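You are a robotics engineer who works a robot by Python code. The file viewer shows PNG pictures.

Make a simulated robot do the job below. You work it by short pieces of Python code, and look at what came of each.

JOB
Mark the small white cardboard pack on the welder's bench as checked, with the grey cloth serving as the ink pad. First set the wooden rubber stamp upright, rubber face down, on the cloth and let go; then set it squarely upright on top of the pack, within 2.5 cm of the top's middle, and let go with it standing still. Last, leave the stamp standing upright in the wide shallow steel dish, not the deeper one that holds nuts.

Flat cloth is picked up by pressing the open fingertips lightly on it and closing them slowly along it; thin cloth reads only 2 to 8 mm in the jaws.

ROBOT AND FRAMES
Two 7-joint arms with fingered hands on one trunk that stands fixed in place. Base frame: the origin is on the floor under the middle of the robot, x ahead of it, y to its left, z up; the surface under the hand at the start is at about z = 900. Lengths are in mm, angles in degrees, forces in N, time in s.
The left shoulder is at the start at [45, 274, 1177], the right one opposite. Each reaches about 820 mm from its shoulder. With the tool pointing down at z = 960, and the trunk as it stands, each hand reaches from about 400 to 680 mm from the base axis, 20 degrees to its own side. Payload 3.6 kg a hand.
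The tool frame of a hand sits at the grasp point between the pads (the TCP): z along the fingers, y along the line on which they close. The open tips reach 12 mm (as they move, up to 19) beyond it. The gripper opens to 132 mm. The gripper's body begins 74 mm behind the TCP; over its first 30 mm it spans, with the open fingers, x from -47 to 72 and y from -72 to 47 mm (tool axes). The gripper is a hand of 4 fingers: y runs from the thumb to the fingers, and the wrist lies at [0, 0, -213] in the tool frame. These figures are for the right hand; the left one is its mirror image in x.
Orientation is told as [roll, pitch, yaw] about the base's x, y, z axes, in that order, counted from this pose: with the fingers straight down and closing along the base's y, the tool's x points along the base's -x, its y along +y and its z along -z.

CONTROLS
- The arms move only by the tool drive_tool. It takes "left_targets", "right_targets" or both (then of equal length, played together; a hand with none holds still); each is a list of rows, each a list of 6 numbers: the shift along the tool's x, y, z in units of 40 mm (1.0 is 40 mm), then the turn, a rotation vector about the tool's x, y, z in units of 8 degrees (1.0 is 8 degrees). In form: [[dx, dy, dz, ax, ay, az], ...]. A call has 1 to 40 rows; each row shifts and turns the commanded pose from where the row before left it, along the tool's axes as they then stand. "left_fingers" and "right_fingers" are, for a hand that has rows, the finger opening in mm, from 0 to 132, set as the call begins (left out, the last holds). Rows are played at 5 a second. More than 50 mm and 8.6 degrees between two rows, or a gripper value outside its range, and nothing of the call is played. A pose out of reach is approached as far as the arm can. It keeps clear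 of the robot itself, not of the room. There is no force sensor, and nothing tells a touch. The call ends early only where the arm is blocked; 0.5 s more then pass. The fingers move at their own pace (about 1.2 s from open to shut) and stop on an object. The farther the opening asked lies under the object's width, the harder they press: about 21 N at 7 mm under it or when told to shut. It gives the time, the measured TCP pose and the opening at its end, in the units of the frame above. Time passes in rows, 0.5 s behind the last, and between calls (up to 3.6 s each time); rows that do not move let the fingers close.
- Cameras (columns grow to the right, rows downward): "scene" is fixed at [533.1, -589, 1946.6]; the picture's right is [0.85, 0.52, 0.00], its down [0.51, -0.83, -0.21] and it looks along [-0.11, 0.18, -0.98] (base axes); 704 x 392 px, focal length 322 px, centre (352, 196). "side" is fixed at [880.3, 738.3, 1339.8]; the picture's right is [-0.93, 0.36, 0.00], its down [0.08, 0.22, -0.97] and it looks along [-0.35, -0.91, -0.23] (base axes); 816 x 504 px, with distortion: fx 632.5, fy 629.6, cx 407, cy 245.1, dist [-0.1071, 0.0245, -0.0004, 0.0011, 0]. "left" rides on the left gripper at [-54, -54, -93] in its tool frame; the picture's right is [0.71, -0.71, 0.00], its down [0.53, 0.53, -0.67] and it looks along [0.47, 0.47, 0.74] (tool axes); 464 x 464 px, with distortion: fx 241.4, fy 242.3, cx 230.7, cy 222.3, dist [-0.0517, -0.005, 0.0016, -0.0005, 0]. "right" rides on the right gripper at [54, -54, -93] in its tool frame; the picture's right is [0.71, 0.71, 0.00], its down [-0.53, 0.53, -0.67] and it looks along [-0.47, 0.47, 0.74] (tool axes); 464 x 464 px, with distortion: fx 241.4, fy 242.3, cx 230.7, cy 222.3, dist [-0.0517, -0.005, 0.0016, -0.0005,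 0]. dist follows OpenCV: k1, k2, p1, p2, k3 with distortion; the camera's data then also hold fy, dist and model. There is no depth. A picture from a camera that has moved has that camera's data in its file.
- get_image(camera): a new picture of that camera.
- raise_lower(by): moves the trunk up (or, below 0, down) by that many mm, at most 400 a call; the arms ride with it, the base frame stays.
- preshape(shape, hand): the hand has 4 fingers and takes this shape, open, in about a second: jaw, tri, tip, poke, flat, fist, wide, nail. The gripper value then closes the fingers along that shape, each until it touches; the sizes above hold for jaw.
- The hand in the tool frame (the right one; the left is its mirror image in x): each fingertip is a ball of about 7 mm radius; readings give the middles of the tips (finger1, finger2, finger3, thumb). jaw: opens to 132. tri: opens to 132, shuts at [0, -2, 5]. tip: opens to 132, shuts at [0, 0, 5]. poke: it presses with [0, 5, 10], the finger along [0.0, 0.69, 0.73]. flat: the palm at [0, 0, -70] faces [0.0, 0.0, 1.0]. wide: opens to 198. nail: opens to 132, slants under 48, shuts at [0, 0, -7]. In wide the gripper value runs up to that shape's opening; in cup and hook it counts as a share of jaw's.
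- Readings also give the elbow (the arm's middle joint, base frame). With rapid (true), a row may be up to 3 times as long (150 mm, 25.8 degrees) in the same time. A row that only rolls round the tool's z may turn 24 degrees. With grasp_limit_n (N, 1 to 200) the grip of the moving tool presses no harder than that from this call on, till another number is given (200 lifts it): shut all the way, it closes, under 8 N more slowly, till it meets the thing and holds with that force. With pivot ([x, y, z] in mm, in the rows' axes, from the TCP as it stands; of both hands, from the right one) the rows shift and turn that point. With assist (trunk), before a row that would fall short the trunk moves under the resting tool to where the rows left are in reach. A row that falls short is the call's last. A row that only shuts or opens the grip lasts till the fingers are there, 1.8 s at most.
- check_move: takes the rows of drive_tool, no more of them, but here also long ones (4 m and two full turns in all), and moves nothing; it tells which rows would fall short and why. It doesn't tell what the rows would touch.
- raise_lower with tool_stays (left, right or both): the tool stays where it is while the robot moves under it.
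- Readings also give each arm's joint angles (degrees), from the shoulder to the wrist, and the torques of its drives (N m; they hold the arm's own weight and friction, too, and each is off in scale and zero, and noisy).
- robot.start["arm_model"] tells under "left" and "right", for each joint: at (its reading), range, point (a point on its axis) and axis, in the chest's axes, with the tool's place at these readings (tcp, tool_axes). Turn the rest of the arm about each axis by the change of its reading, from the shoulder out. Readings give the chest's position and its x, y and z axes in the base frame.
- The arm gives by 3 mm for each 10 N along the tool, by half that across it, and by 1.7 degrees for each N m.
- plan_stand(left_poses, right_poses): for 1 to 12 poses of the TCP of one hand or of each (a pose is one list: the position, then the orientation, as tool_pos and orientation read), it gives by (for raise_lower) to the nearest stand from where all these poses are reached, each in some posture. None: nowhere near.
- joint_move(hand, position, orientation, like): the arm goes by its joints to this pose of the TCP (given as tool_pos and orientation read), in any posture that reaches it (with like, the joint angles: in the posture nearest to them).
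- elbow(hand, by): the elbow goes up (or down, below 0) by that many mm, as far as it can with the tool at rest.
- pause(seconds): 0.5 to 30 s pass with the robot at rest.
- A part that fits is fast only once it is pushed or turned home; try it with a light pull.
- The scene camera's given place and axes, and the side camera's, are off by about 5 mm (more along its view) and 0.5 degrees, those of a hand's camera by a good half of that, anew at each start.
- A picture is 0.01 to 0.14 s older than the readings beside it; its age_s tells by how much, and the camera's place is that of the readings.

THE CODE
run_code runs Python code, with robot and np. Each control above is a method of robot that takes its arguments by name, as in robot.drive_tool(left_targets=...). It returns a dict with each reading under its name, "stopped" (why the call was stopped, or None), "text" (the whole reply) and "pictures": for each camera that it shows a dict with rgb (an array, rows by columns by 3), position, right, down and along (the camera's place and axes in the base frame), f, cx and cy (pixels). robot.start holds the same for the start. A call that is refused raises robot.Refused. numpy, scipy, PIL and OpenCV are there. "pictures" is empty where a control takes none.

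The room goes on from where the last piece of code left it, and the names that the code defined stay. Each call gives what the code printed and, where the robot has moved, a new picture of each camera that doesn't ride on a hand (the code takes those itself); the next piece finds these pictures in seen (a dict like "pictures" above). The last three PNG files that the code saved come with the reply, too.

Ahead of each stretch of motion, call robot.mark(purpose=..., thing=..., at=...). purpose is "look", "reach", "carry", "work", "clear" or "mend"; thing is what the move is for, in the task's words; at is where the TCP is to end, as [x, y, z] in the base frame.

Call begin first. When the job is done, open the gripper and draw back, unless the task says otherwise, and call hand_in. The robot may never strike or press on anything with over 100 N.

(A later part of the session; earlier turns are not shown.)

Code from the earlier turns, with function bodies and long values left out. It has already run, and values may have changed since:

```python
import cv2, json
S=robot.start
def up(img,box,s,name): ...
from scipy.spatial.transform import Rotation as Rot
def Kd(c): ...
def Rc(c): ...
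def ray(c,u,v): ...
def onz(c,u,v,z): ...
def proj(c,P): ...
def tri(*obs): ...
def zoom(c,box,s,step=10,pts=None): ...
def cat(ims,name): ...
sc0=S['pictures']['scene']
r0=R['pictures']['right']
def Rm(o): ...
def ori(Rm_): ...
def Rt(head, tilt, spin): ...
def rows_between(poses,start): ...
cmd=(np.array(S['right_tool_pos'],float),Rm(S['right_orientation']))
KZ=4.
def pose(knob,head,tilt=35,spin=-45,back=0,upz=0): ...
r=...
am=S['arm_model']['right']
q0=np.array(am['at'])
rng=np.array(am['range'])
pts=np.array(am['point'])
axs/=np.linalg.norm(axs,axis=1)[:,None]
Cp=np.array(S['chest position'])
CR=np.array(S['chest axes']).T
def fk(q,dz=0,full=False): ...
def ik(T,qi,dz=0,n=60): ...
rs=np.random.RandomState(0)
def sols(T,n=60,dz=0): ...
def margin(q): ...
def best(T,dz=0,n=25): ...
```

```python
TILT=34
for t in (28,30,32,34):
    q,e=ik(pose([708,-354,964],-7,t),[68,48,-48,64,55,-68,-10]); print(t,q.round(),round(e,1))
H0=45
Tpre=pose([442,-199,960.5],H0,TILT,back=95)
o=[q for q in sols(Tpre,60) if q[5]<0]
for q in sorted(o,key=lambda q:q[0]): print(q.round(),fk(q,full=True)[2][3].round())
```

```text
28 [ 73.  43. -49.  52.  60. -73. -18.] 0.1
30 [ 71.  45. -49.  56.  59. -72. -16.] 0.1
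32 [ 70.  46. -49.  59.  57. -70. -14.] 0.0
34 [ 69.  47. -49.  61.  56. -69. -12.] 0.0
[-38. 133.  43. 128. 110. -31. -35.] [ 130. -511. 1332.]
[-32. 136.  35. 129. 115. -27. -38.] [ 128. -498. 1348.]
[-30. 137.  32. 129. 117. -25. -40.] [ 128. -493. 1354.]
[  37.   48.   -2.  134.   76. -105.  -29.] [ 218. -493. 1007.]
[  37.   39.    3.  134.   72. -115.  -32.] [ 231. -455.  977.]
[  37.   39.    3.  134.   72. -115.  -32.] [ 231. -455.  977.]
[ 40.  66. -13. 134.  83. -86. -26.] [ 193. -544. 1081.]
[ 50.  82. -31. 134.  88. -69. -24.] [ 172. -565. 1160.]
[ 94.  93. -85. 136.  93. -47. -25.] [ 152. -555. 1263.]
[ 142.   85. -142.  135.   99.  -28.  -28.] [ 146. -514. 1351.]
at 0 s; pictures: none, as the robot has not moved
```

```python
TILT=33
Tpre=pose([442,-199,960.5],H0,TILT,back=95)
ql,e=ik(Tpre,[43,72,-20,134,85,-80,-25]);print(ql.round(),e,Tpre[0],ori(Tpre[1]))
for s in np.linspace(0,1,11):
    p,M,J,A=fk(q0+(ql-q0)*s,full=True); print(round(s,1),p.round(),M[:,2].round(2),'wrist',J[5].round(),'elbow',J[3].round(),'cam',(p+M@[54,-54,-93]).round())
# follow route with least joint motion
def interp(A,B,s):
    return (A[0]+(B[0]-A[0])*s, A[1]@Rot.from_rotvec(Rot.from_matrix(A[1].T@B[1]).as_rotvec()*s).as_matrix())
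seq=[Tpre,pose([442,-199,960.5],H0,TILT),pose([442,-199,960.5],H0,TILT,upz=70),
     pose([565,-680,963],-36,TILT,upz=70),pose([565,-680,963],-36,TILT),pose([565,-680,963],-36,TILT,upz=70),
     pose([227,-506,1031],H0-19,TILT,upz=40),pose([227,-506,1031],H0-19,TILT),pose([227,-506,1031],H0-19,TILT,upz=40),
     pose([705,-354,964],-5,TILT,upz=60),pose([705,-354,964],-5,TILT),pose([705,-354,964],-5,TILT,back=100,upz=30)]
q=ql
for A,B in zip(seq,seq[1:]):
    em=0
    for s in np.linspace(0,1,20): q,e=ik(interp(A,B,s),q); em=max(em,e)
    print(B[0].round(),q.round(),round(em,1),fk(q,full=True)[2][3].round())
```

```text
[ 44.  72. -20. 133.  86. -81. -25.] 0.08762601541678765 [ 403.87332246 -237.12667754 1043.52838623] [ 24.66461153 -22.65106324  -5.01442925]
0.0 [ 287. -416. 1201.] [-0.  0. -1.] wrist [ 287. -416. 1414.] elbow [  39. -539. 1329.] cam [ 233. -470. 1294.]
0.1 [ 299. -423. 1179.] [ 0.04  0.02 -1.  ] wrist [ 290. -428. 1391.] elbow [  44. -554. 1305.] cam [ 239. -477. 1268.]
0.2 [ 313. -424. 1156.] [ 0.08  0.05 -1.  ] wrist [ 295. -434. 1368.] elbow [  52. -566. 1281.] cam [ 247. -478. 1241.]
0.3 [ 327. -419. 1133.] [ 0.12  0.07 -0.99] wrist [ 301. -435. 1344.] elbow [  63. -575. 1257.] cam [ 257. -474. 1215.]
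0.4 [ 342. -409. 1112.] [ 0.16  0.1  -0.98] wrist [ 307. -430. 1321.] elbow [  76. -581. 1233.] cam [ 268. -465. 1189.]
0.5 [ 357. -393. 1093.] [ 0.21  0.13 -0.97] wrist [ 313. -421. 1299.] elbow [  91. -584. 1210.] cam [ 280. -451. 1165.]
0.6 [ 371. -371. 1076.] [ 0.25  0.17 -0.95] wrist [ 318. -407. 1279.] elbow [ 108. -584. 1187.] cam [ 291. -433. 1142.]
0.7 [ 383. -344. 1063.] [ 0.29  0.21 -0.93] wrist [ 322. -390. 1262.] elbow [ 127. -581. 1166.] cam [ 302. -410. 1122.]
0.8 [ 394. -312. 1053.] [ 0.32  0.26 -0.91] wrist [ 325. -369. 1246.] elbow [ 147. -575. 1146.] cam [ 311. -382. 1105.]
0.9 [ 401. -276. 1046.] [ 0.36  0.32 -0.88] wrist [ 325. -345. 1233.] elbow [ 168. -565. 1128.] cam [ 318. -352. 1091.]
1.0 [ 404. -237. 1044.] [ 0.39  0.39 -0.84] wrist [ 322. -319. 1222.] elbow [ 190. -553. 1113.] cam [ 323. -318. 1080.]
[ 440. -201.  964.] [ 43.  61. -33. 127.  69. -77. -25.] 0.1 [ 217. -521. 1058.]
[ 440. -201. 1034.] [ 52.  62. -28. 127.  78. -83. -23.] 0.1 [ 237. -518. 1095.]
[ 563. -679. 1036.] [ 51.  75. -24.  62.  59. -78. -16.] 0.0 [ 196. -552. 1139.]
[ 563. -679.  966.] [ 43.  72. -25.  63.  57. -70. -13.] 0.0 [ 188. -553. 1108.]
[ 563. -679. 1036.] [ 51.  75. -24.  62.  59. -78. -16.] 0.0 [ 196. -552. 1139.]
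[ 225. -507. 1074.] [-35.  61.  74. 129. 106. -99. -59.] 0.1 [ -97. -559. 1062.]
[ 225. -507. 1034.] [-35.  56.  68. 131. 101. -96. -62.] 0.0 [-109. -544. 1038.]
[ 225. -507. 1074.] [-35.  61.  74. 129. 106. -99. -59.] 0.0 [ -97. -559. 1062.]
[ 703. -354. 1027.] [-66. 147.  57.  57. 118. -41. -17.] 204.4 [ 218. -471. 1292.]
[ 703. -354.  967.] [-66. 147.  50.  61. 119. -31. -13.] 229.2 [ 218. -473. 1290.]
[ 649. -349. 1081.] [-66. 147.  67.  68. 105. -52.  -9.] 229.2 [ 218. -467. 1297.]
at 0 s; pictures: none, as the robot has not moved
```

```python
robot.mark(purpose='reach',thing='wooden rubber stamp',at=[440,-201,964])
r=robot.joint_move(hand='right',position=[float(x) for x in Tpre[0]],orientation=[float(x) for x in ori(Tpre[1])],like=[float(x) for x in ql])
print(r['text'])
cmd=Tpre
r1=robot.get_image(camera='right')['pictures']['right']
zoom(r1,(0,0,464,464),2,50).save('a.png')
print({k:v for k,v in r1.items() if k!='rgb'})
print(proj(r1,[[442,-199,960.5],[442,-199,900]]))
```

```text
t: 2.9
left_tool_pos: [350.1, -53.0, 1210.2]
left_orientation: [0.0, 0.0, 0.2]
left_opening: 131.8
left_shape: jaw
left_fingertips: [[-73.2, -0.1, 4.5], [0.3, 72.6, 5.2], [72.8, -0.4, 5.3], [0.0, -72.2, 4.9]]
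left_joint angles: [117.6, 19.7, -58.1, 76.0, -67.3, 108.5, -1.0]
left_joint torques: [12.44, 5.09, 3.8, -1.83, -0.21, 0.16, -0.11]
left_elbow: [320.6, 218.7, 1325.3]
right_tool_pos: [404.3, -238.1, 1042.6]
right_orientation: [24.6, -22.6, -4.8]
right_opening: 131.7
right_shape: jaw
right_fingertips: [[72.1, 0.6, 4.6], [-0.3, 71.9, 5.3], [-72.1, 0.6, 5.0], [-0.5, -73.4, 5.3]]
right_joint angles: [43.3, 71.4, -19.7, 133.5, 85.0, -81.0, -24.9]
right_joint torques: [8.28, 7.29, 5.34, -0.13, -0.09, 0.25, 0.04]
right_elbow: [191.7, -551.4, 1111.4]
trunk travel left (down, up): [-425.0, 251.0]
chest position: [6.3, 0.0, 1151.9]
chest axes: [[0.9996, 0.0002, -0.0277], [-0.0002, 1.0, 0.0001], [0.0277, -0.0001, 0.9996]]
{'position': array([ 320.3, -319.8, 1080.3]), 'right': array([-0.7088,  0.7054,  0.0009]), 'down': array([0.186 , 0.1856, 0.9648]), 'along': array([ 0.6804,  0.6841, -0.2628]), 'f': 241.4, 'cx': 230.7, 'cy': 222.3, 'fy': 242.3, 'dist': array([-0.0517, -0.005 ,  0.0016, -0.0005,  0.    ]), 'model': 'radial', 'age_s': 0.027}
[[229.2780245  136.25556245]
 [229.31186833  78.86066727]]
at 3 s; pictures: scene, side, a.png
```

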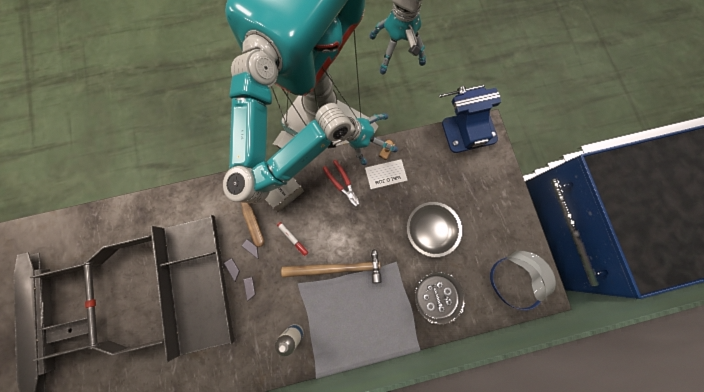

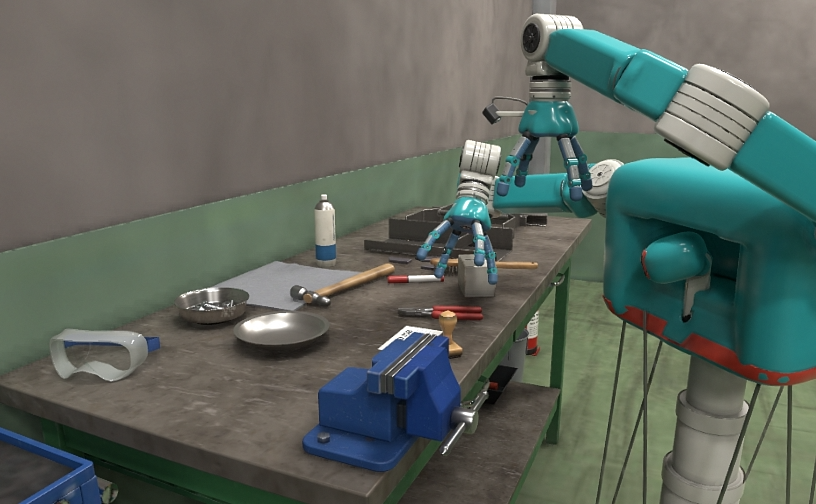

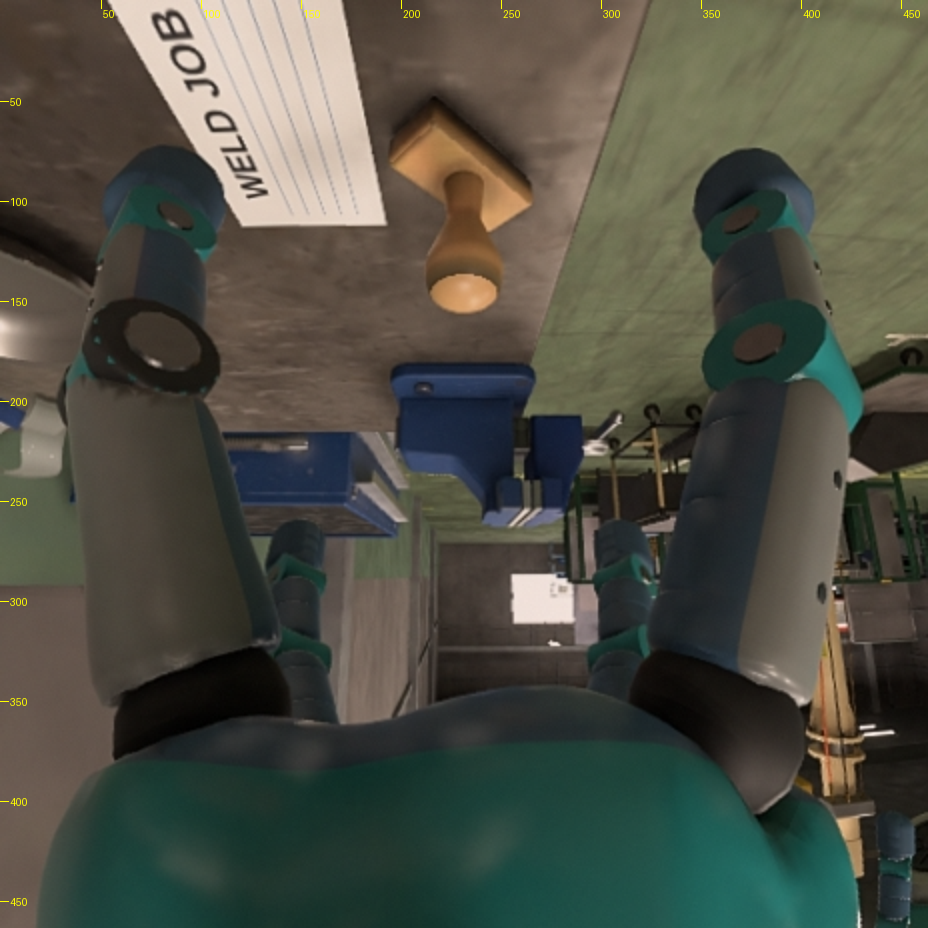

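```python
def meas(r): return (np.array(r['right_tool_pos'],float),Rm(r['right_orientation']))
def tipsW(r):
    p,M=meas(r); return p+np.array(r['right_fingertips'])@M.T
sd1=seen['side'];sc1=seen['scene']
tw=tipsW(r);print(tw.round(1),proj(r1,tw).round(1),proj(sd1,tw).round(1))
cat([zoom(r1,(185,40,275,165),8,pts=proj(r1,[[442,-199,960.5],[442,-199,900]])),zoom(sd1,(405,225,505,365),7,pts=proj(sd1,np.vstack([tw,[[442,-199,960.5]]])))],'a.png')
zoom(r1,(30,50,440,320),4,pts=proj(r1,tw)).save('b.png')
c=robot.check_move(right_targets=rows_between(seq[1:],cmd)); print(c['text'])
```

```text
[[ 339.7 -230.2 1011.3]
 [ 400.6 -170.  1065.9]
 [ 472.5 -241.2 1066.3]
 [ 412.9 -303.6 1010.1]] [[355.4 105. ]
 [303.4 265.5]
 [152.6 266.4]
 [ 93.9 102.5]] [[492.2 279.5]
 [478.4 261.7]
 [422.4 255.4]
 [438.8 273.7]]
every row is in reach
right fingertips at the last pose, as now bent (base frame): [[613.0, -295.0, 1049.0], [698.0, -302.0, 1105.0], [689.0, -404.0, 1105.0], [604.0, -397.0, 1049.0]]
at 3 s; pictures: scene, side, a.png, b.png
```

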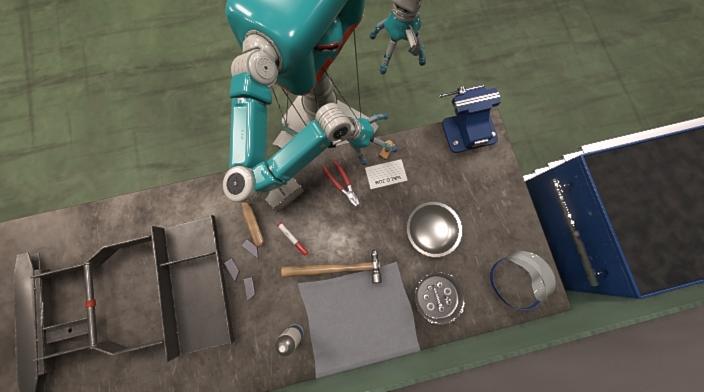

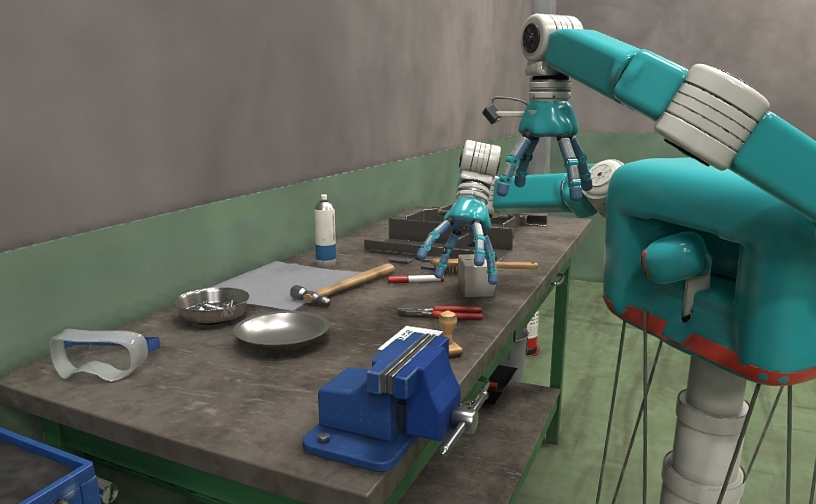

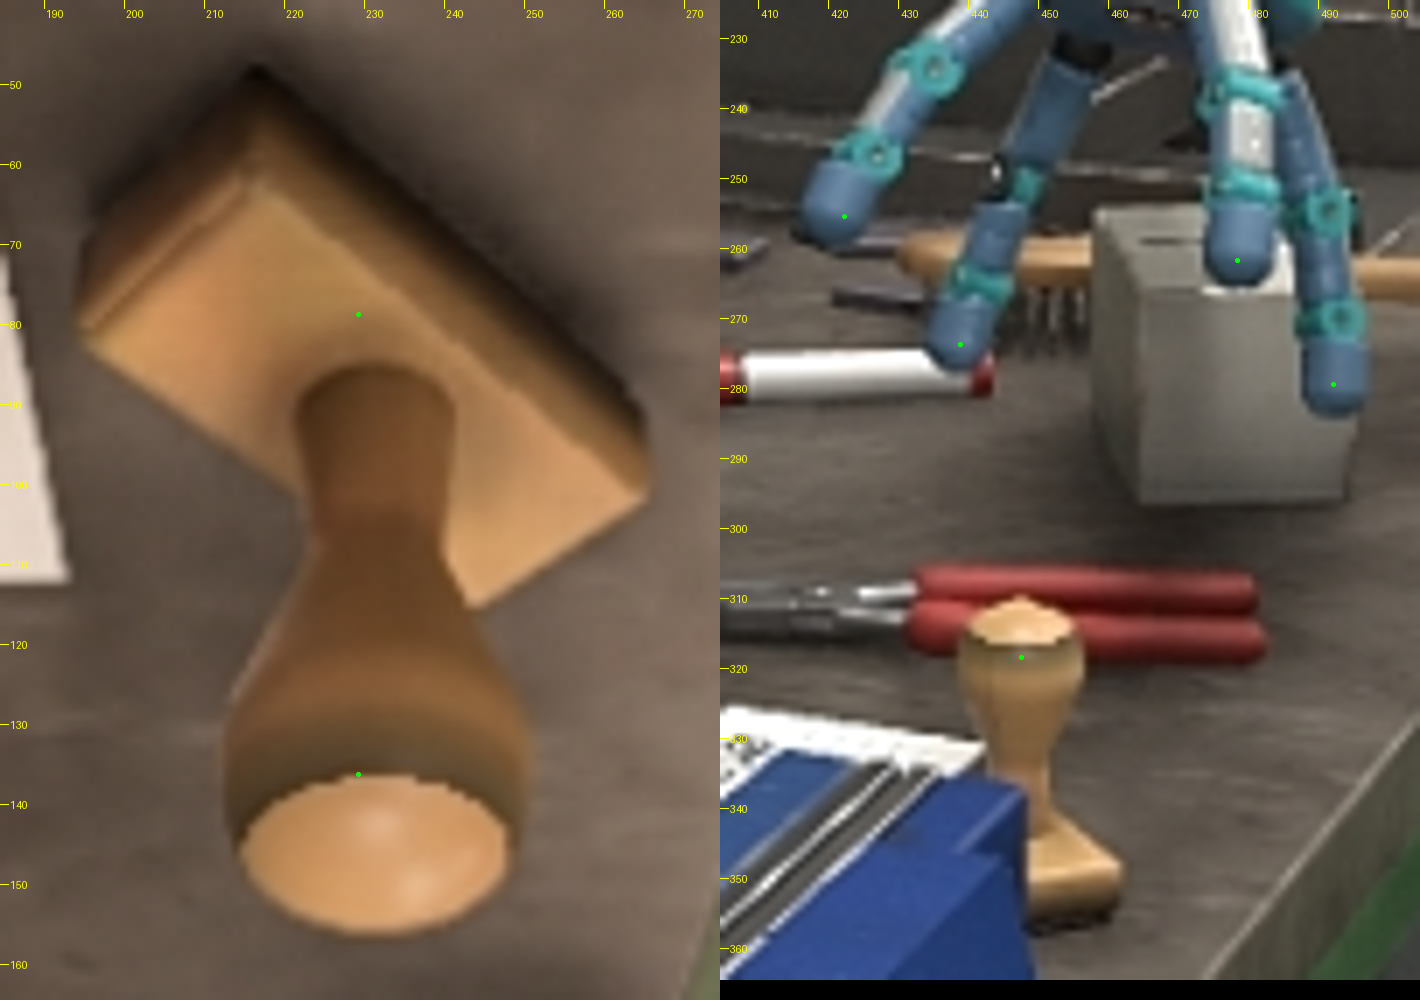

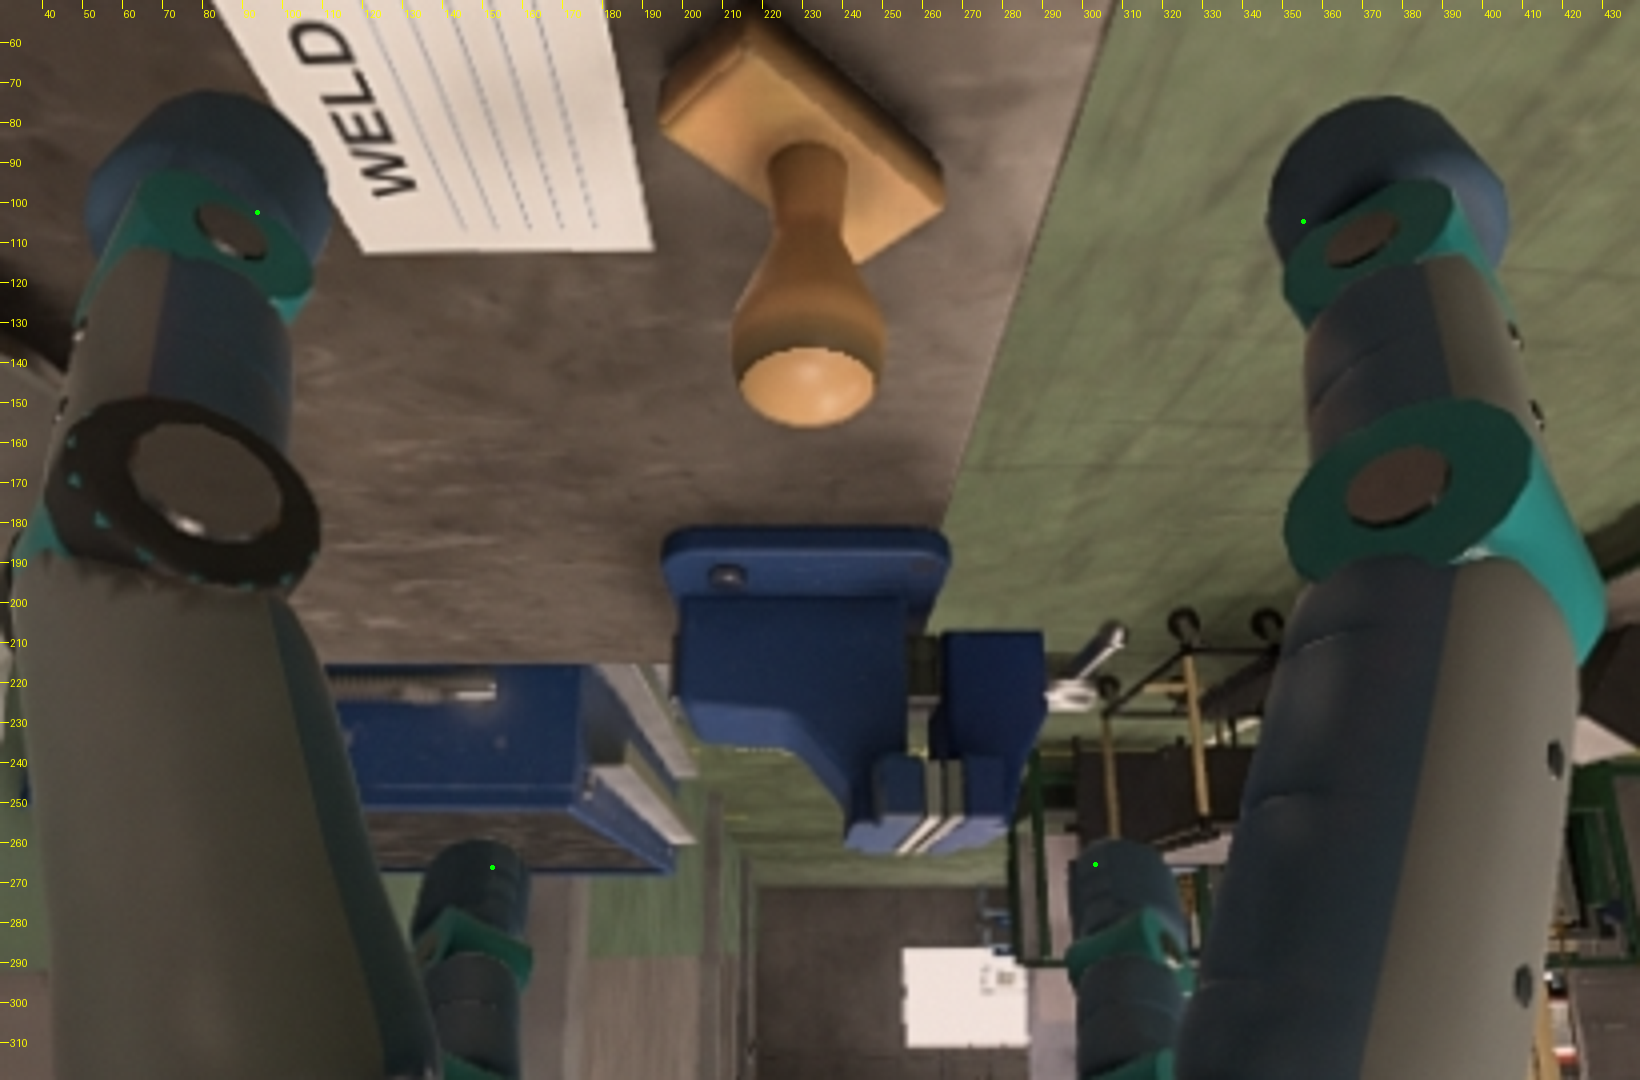

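```python
print(proj(r1,[Tpre[0],Tpre[0]+Tpre[1][:,2]*95]), proj(r1,[meas(r)[0],meas(r)[0]+meas(r)[1][:,2]*95]))
print('cap',tri((r1,231.2,146),(sd1,447.5,314.2)),tri((r1,231.2,146),(r0,252.8,242.5)))
print('widest',tri((r1,231.7,135.5),(sd1,447.6,319.3)))
print('corner',tri((r1,265,101.5),(sd1,461.5,348.5)),tri((r1,265,101.5),(r0,265.3,227.3)),tri((r1,194.5,81.5),(r0,236.3,219.7)))
B=np.array([onz(r1,u,v,917) for u,v in [(194.5,81.5),(216.3,61.5),(265.3,101.5),(244,115.5)]]);print(B.round(1),B.mean(0))
print(np.degrees(np.arctan2(*(B[2]-B[1])[[1,0]])),np.degrees(np.arctan2(*(B[3]-B[0])[[1,0]])))
print('paper',tri((r1,193,112.3),(r0,232.5,233.2)),onz(r1,193,112.3,900),onz(r1,216.5,47.5,900))
```

```text
[[228.83284347 213.26952623]
 [229.26680839 138.20273558]] [[226.8879128 211.2964931]
 [228.2539882 136.7725501]]
cap (array([ 442.6, -197. ,  968.8]), [0.7, 0.7]) (array([ 444.5, -195.4,  966.5]), [0.9, 0.9])
widest (array([ 442. , -197.2,  959.3]), [0.8, 0.8])
corner (array([ 428.2, -167.6,  914.3]), [1.2, 1.2]) (array([ 429.2, -165.8,  911.8]), [1.1, 1.1]) (array([ 464.7, -220.6,  902.3]), [0.1, 0.1])
[[ 452.7 -228.9  917. ]
 [ 426.  -228.7  917. ]
 [ 425.1 -169.4  917. ]
 [ 451.6 -169.   917. ]] [ 438.83476294 -199.00022121  917.        ]
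90.86572332691163 91.00948319426534
paper (array([ 501. , -195.4,  899.5]), [0.0, 0.0]) [ 500.44464245 -195.69943062  900.        ] [ 427.4333699  -227.62844358  900.        ]
at 3 s; pictures: none, as the robot has not moved
```

```python
def go(poses,**kw):
    global cmd,last
    rows=rows_between(poses,cmd)
    last=robot.drive_tool(right_targets=rows,**kw)
    cmd=poses[-1]
    p,M=meas(last)
    print('t',last['t'],'stopped',last['stopped'],'pos',p,'err',(p-cmd[0]).round(1),'rot err',Rot.from_matrix(M@cmd[1].T).as_rotvec(degrees=True).round(1),'open',last['right_opening'])
    print(' q',last['right_joint angles'],'tq',last['right_joint torques'],'elbow',last['right_elbow'],'tips',last['right_fingertips'])
    return last
def ease(n): 
    s=np.arange(1,n+1)/n; return 0.5-0.5*np.cos(np.pi*s)
def line(B,n,A=None):
    A=A or cmd; return [interp(A,B,s) for s in ease(n)]
def hand(): return robot.get_image(camera='right')['pictures']['right']
K0=np.array([441,-197.5,959.5])
Tg=pose(K0,H0,TILT)
robot.mark(purpose='reach',thing='wooden rubber stamp',at=[float(x) for x in Tg[0].round()])
r=go(line(Tg,7),right_fingers=64)
r2=hand();sd2=robot.get_image(camera='side')['pictures']['side']
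tw=tipsW(r);print(tw.round(1),tw.mean(0))
cat([zoom(r2,(0,0,464,464),2,50,pts=proj(r2,np.vstack([tw,K0]))),zoom(sd2,(405,265,505,365),9,pts=proj(sd2,np.vstack([tw,K0])))],'a.png')
```

```text
t 4.8 stopped None pos [ 439.6 -198.4  963.4] err [0.1 0.6 0.5] rot err [-0.1  0.1  0.2] open 61.1
 q [42.4, 59.9, -33.0, 127.6, 68.0, -77.2, -25.2] tq [9.45, 6.76, 5.65, 1.36, -0.08, 0.26, 0.07] elbow [217.2, -519.6, 1058.4] tips [[35.8, -0.5, 5.6], [0.3, 35.3, 5.2], [-34.7, -0.2, 5.2], [0.3, -37.3, 4.9]]
[[ 408.9 -193.9  944.7]
 [ 438.4 -163.9  972.5]
 [ 473.5 -199.3  972.3]
 [ 444.3 -230.8  944.8]] [ 441.26655631 -196.97311679  958.59131314]
at 5 s; pictures: scene, side, a.png
```

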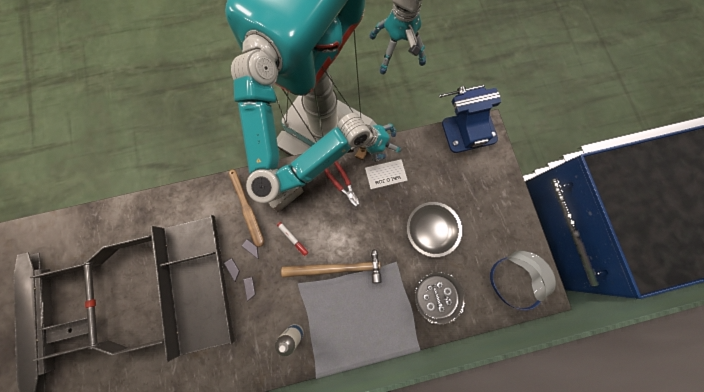

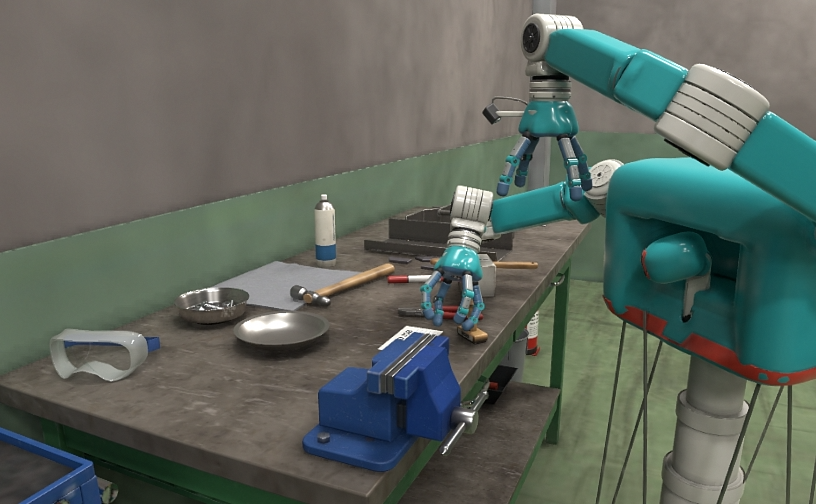

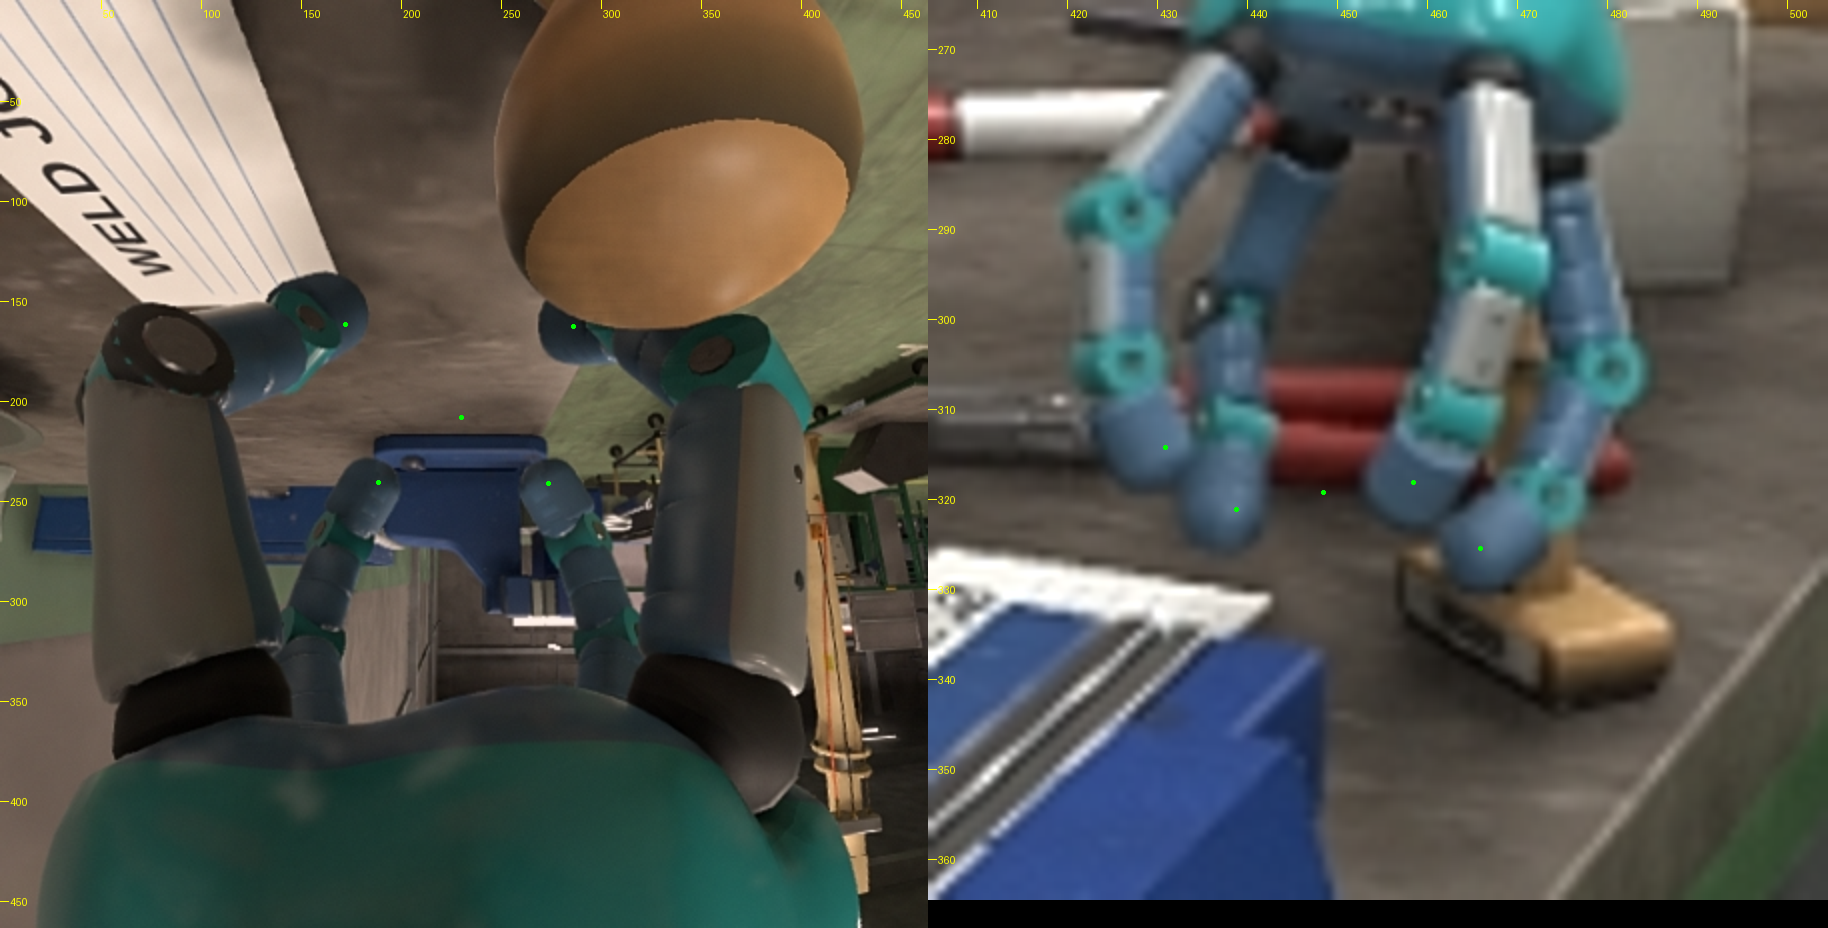

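```python
r3=hand();sd3=robot.get_image(camera='side')['pictures']['side'];sc3=robot.get_image(camera='scene')['pictures']['scene']
cat([zoom(r3,(0,0,464,464),2,50),zoom(sd3,(405,265,505,365),9)],'a.png')
cat([zoom(sc3,(320,110,420,210),9),zoom(sc0,(320,110,420,210),9)],'b.png')
print(np.abs(r3['rgb'].astype(int)-r2['rgb']).mean())
print('knob',tri((r3,338,85),(sd3,470,308)))
print('base corners',[onz(sd3,u,v,915).round(1) for u,v in [(473.5,335.5),(487,334),(457,326)]])
print(onz(sd3,474,343.5,900),onz(sd3,457,332.5,900))
print({k:v for k,v in r3.items() if k!='rgb'})
```

```text
1.68430594778042
knob (array([ 373.6, -239.4,  958.5]), [4.4, 4.4])
base corners [array([ 383.3, -213.2,  915. ]), array([ 357.2, -210.7,  915. ]), array([ 390.2, -267.7,  915. ])]
[ 382.73724063 -211.48833524  900.        ] [ 387.83327547 -271.97815827  900.        ]
{'position': array([ 357.9, -280.9,  999. ]), 'right': array([-7.098e-01,  7.044e-01,  4.000e-04]), 'down': array([0.1847, 0.1855, 0.9652]), 'along': array([ 0.6797,  0.6851, -0.2618]), 'f': 241.4, 'cx': 230.7, 'cy': 222.3, 'fy': 242.3, 'dist': array([-0.0517, -0.005 ,  0.0016, -0.0005,  0.    ]), 'model': 'radial', 'age_s': 0.033}
at 5 s; pictures: a.png, b.png
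```

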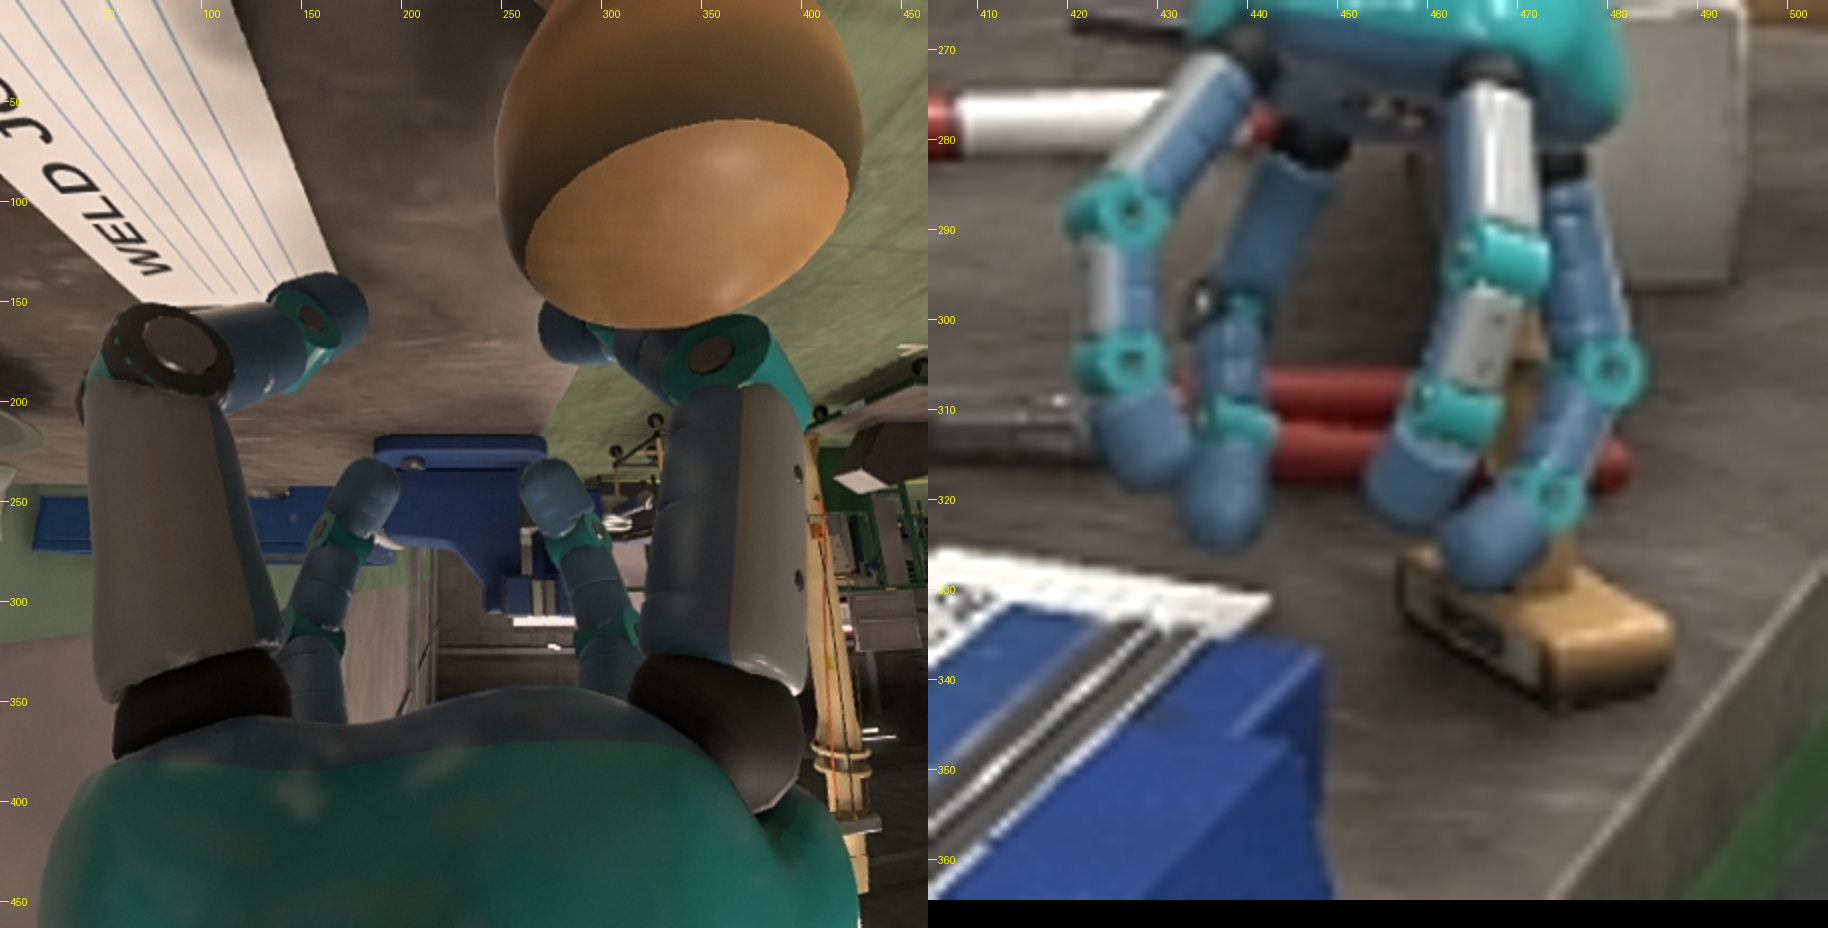

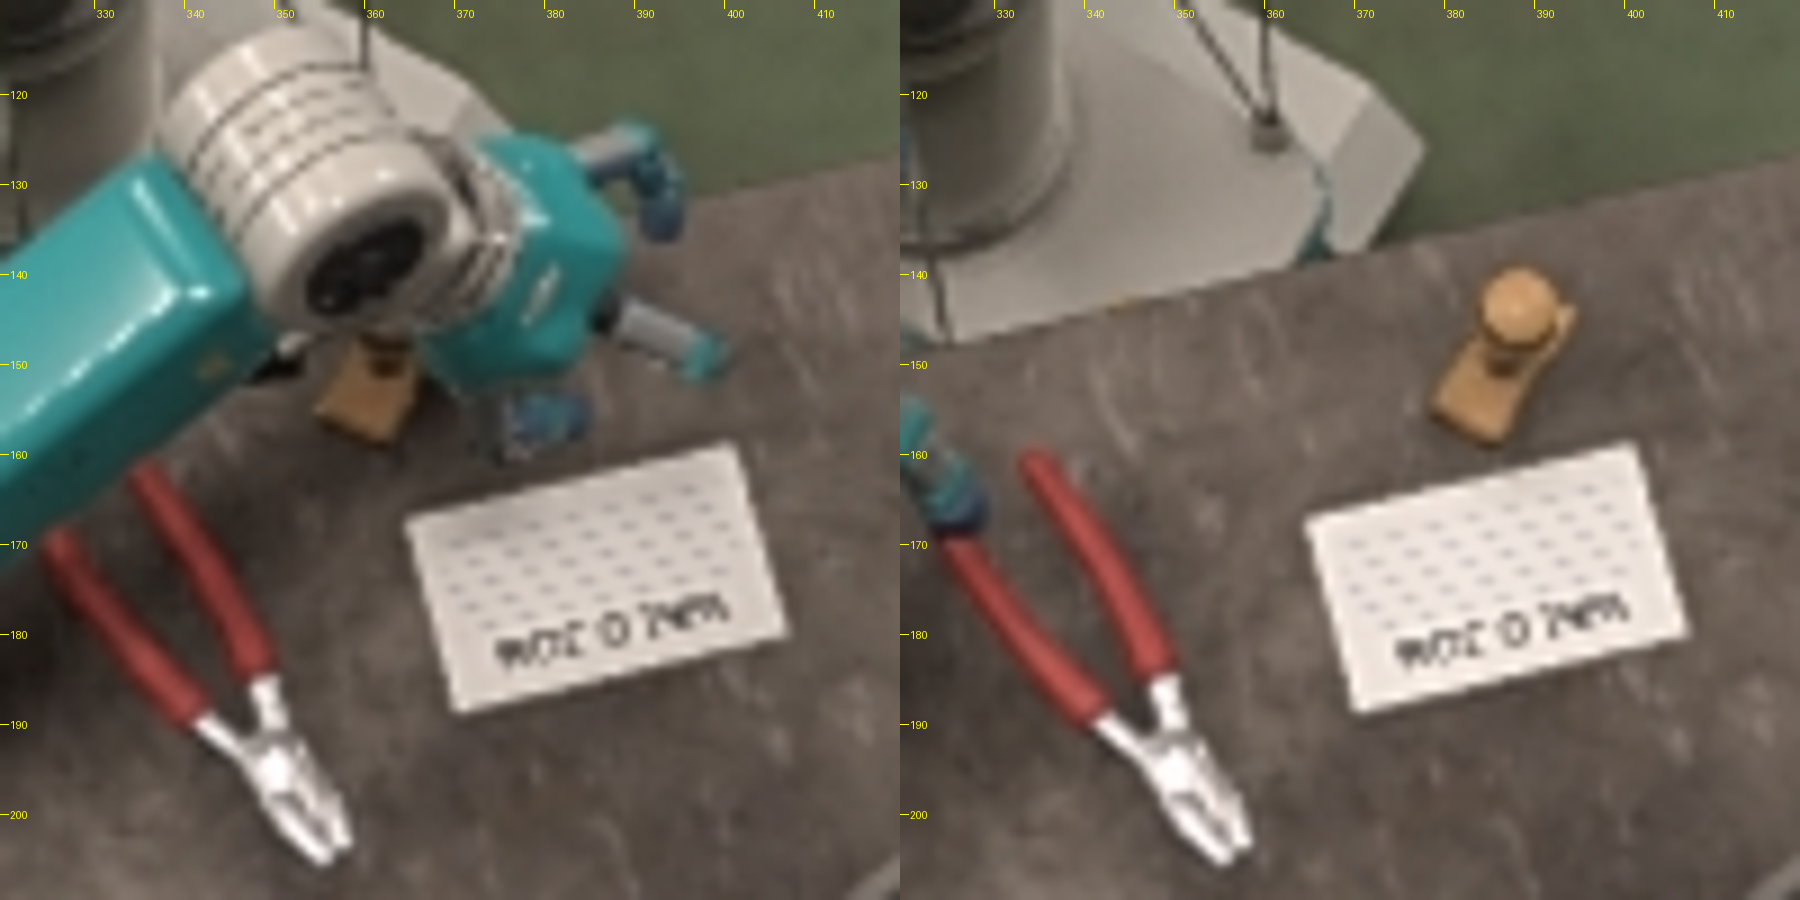

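```python
from scipy.optimize import least_squares
img=r3['rgb'].astype(float)
g=cv2.GaussianBlur(r3['rgb'],(3,3),0).astype(int)
m=((g[...,0]>125)&(g[...,0]-g[...,2]>45)&(g[...,0]-g[...,1]>18)).astype(np.uint8); m[:55]=0; m[170:]=0; m[:,:255]=0
n,lab,st,_=cv2.connectedComponentsWithStats(m); k=1+np.argmax(st[1:,4])
cn=max(cv2.findContours((lab==k).astype(np.uint8),cv2.RETR_EXTERNAL,cv2.CHAIN_APPROX_NONE)[0],key=len)[:,0].astype(float)
zoom(r3,(230,0,450,190),5,pts=cn[::6]).save('a.png')
def circ(c,pp,z):
    W=np.array([onz(c,u,v,z) for u,v in pp])[:,:2]
    f=least_squares(lambda x:np.linalg.norm(W-x[:2],axis=1)-x[2],[*W.mean(0),13],loss='soft_l1',f_scale=.3); return f.x.round(1),np.std(f.fun).round(2)
for z in (966,967,968,969,970): print(z,circ(r3,cn[::4],z))
print('scene base corners',[onz(sc3,u,v,915).round(1) for u,v in [(354.5,154.5),(362,158.3)]],[onz(sc0,u,v,915).round(1) for u,v in [(378.5,154.5),(385.7,158.3)]])
print('pliers',onz(sc3,335,161,910),onz(sc3,325,169,910))
```

```text
966 (array([ 368. , -233.1,   13.3]), np.float64(2.46))
967 (array([ 367.7, -234.6,   12.9]), np.float64(2.39))
968 (array([ 367.4, -236. ,   12.5]), np.float64(2.31))
969 (array([ 367.1, -237.5,   12.1]), np.float64(2.24))
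970 (array([ 366.8, -238.9,   11.7]), np.float64(2.17))
scene base corners [array([ 347.8, -269.4,  915. ]), array([ 376.3, -267.7,  915. ])] [array([ 416.8, -227.2,  915. ]), array([ 444.3, -226.2,  915. ])]
pliers [ 302.74574115 -321.85269615  910.        ] [ 289.05850781 -363.18700974  910.        ]
at 5 s; pictures: a.png
```

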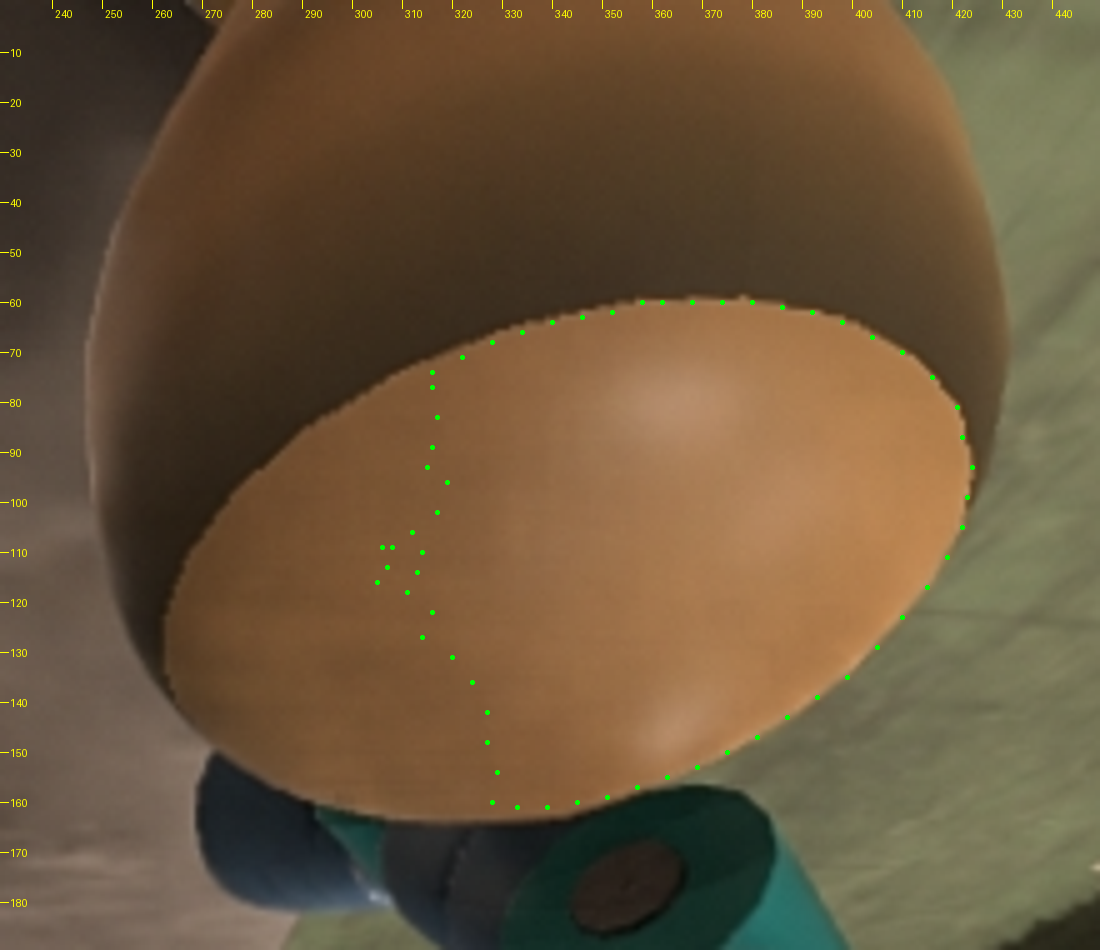

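```python
pp=[(262.3,128),(266,111),(280,93.5),(300,79),(328,67),(368,59),(398,63.5),(416,74),(424,93),(415,117),(393,139),(363,155),(340,162.5),(320,164),(295,161),(275,151),(265,140)]
for z in (966,967,968,969,970): print(z,circ(r3,pp,z))
pp1=[(214.3,146),(231,136.3),(248,146),(231,156.2),(219,139.2),(243,139.2),(219,153),(243,153)]
for z in (966,968,970): print('before',z,circ(r1,pp1,z))
p,M=meas(last)
for K in ([371,-239.5,959.5],[374,-240,959.5]): print(M.T@(np.array(K)-p))
```

```text
966 (array([ 372.3, -234.3,   16.1]), np.float64(0.47))
967 (array([ 371.9, -235.7,   15.6]), np.float64(0.46))
968 (array([ 371.5, -237.1,   15.1]), np.float64(0.44))
969 (array([ 371. , -238.5,   14.6]), np.float64(0.43))
970 (array([ 370.6, -239.9,   14.1]), np.float64(0.41))
before 966 (array([ 445.8, -193.1,   14.4]), np.float64(0.3))
before 968 (array([ 443.6, -195.3,   14.2]), np.float64(0.29))
before 970 (array([ 441.4, -197.5,   13.9]), np.float64(0.29))
[ 61.43379058 -33.57105733 -38.84911176]
[ 58.63524729 -34.28076652 -37.89283338]
at 5 s; pictures: none, as the robot has not moved
```

```python
K1=np.array([371.5,-239.8,960.5])
Tg=pose(K1,H0,TILT)
lat=np.array([-.7071,.7071,0]);fw=np.array([.7071,.7071,0])
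d=Tg[0]-cmd[0];print(d@lat,d@fw)
A=cmd[0];poses=[]
for sl,sf in [(.25,.0),(.65,.04),(.92,.15),(1,.33),(1,.55),(1,.76),(1,.92),(1,1)]:
    poses.append((A+lat*(d@lat)*sl+fw*(d@fw)*sf+np.array([0,0,d[2]])*sf,Tg[1]))
c=robot.check_move(right_targets=rows_between(poses,cmd));print(c['text'])
if c['text'].startswith('every'):
    robot.mark(purpose='mend',thing='wooden rubber stamp',at=[float(x) for x in Tg[0].round()])
    r=go(poses,right_fingers=92)
    r4=hand();sd4=robot.get_image(camera='side')['pictures']['side']
    tw=tipsW(r);print(tw.round(1),tw.mean(0))
    cat([zoom(r4,(0,0,464,464),2,50,pts=proj(r4,np.vstack([tw,K1]))),zoom(sd4,(425,255,525,355),9,pts=proj(sd4,np.vstack([tw,K1])))],'a.png')
```

```text
19.23311999999999 -79.05378
every row is in reach
right fingertips at the last pose, as now bent (base frame): [[340.0, -237.0, 946.0], [369.0, -207.0, 973.0], [404.0, -242.0, 973.0], [375.0, -274.0, 945.0]]
t 6.9 stopped None pos [ 369.2 -241.5  962.2] err [-0.8 -0.2 -1.7] rot err [-0.1  0.1  0.2] open 90.4
 q [28.1, 73.8, -23.2, 141.2, 72.4, -70.8, -24.1] tq [6.78, 7.96, 4.97, 0.9, -0.21, 0.31, 0.08] elbow [143.1, -568.9, 1087.2] tips [[51.9, 0.2, 5.0], [-0.2, 52.2, 5.3], [-52.3, -0.5, 5.6], [-0.3, -53.3, 4.8]]
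[[ 323.4 -235.4  938.1]
 [ 367.1 -191.5  977.9]
 [ 419.5 -243.8  977.4]
 [ 375.8 -288.7  937.8]] [ 371.4183047  -239.84379394  957.80797817]
at 7 s; pictures: scene, side, a.png
```

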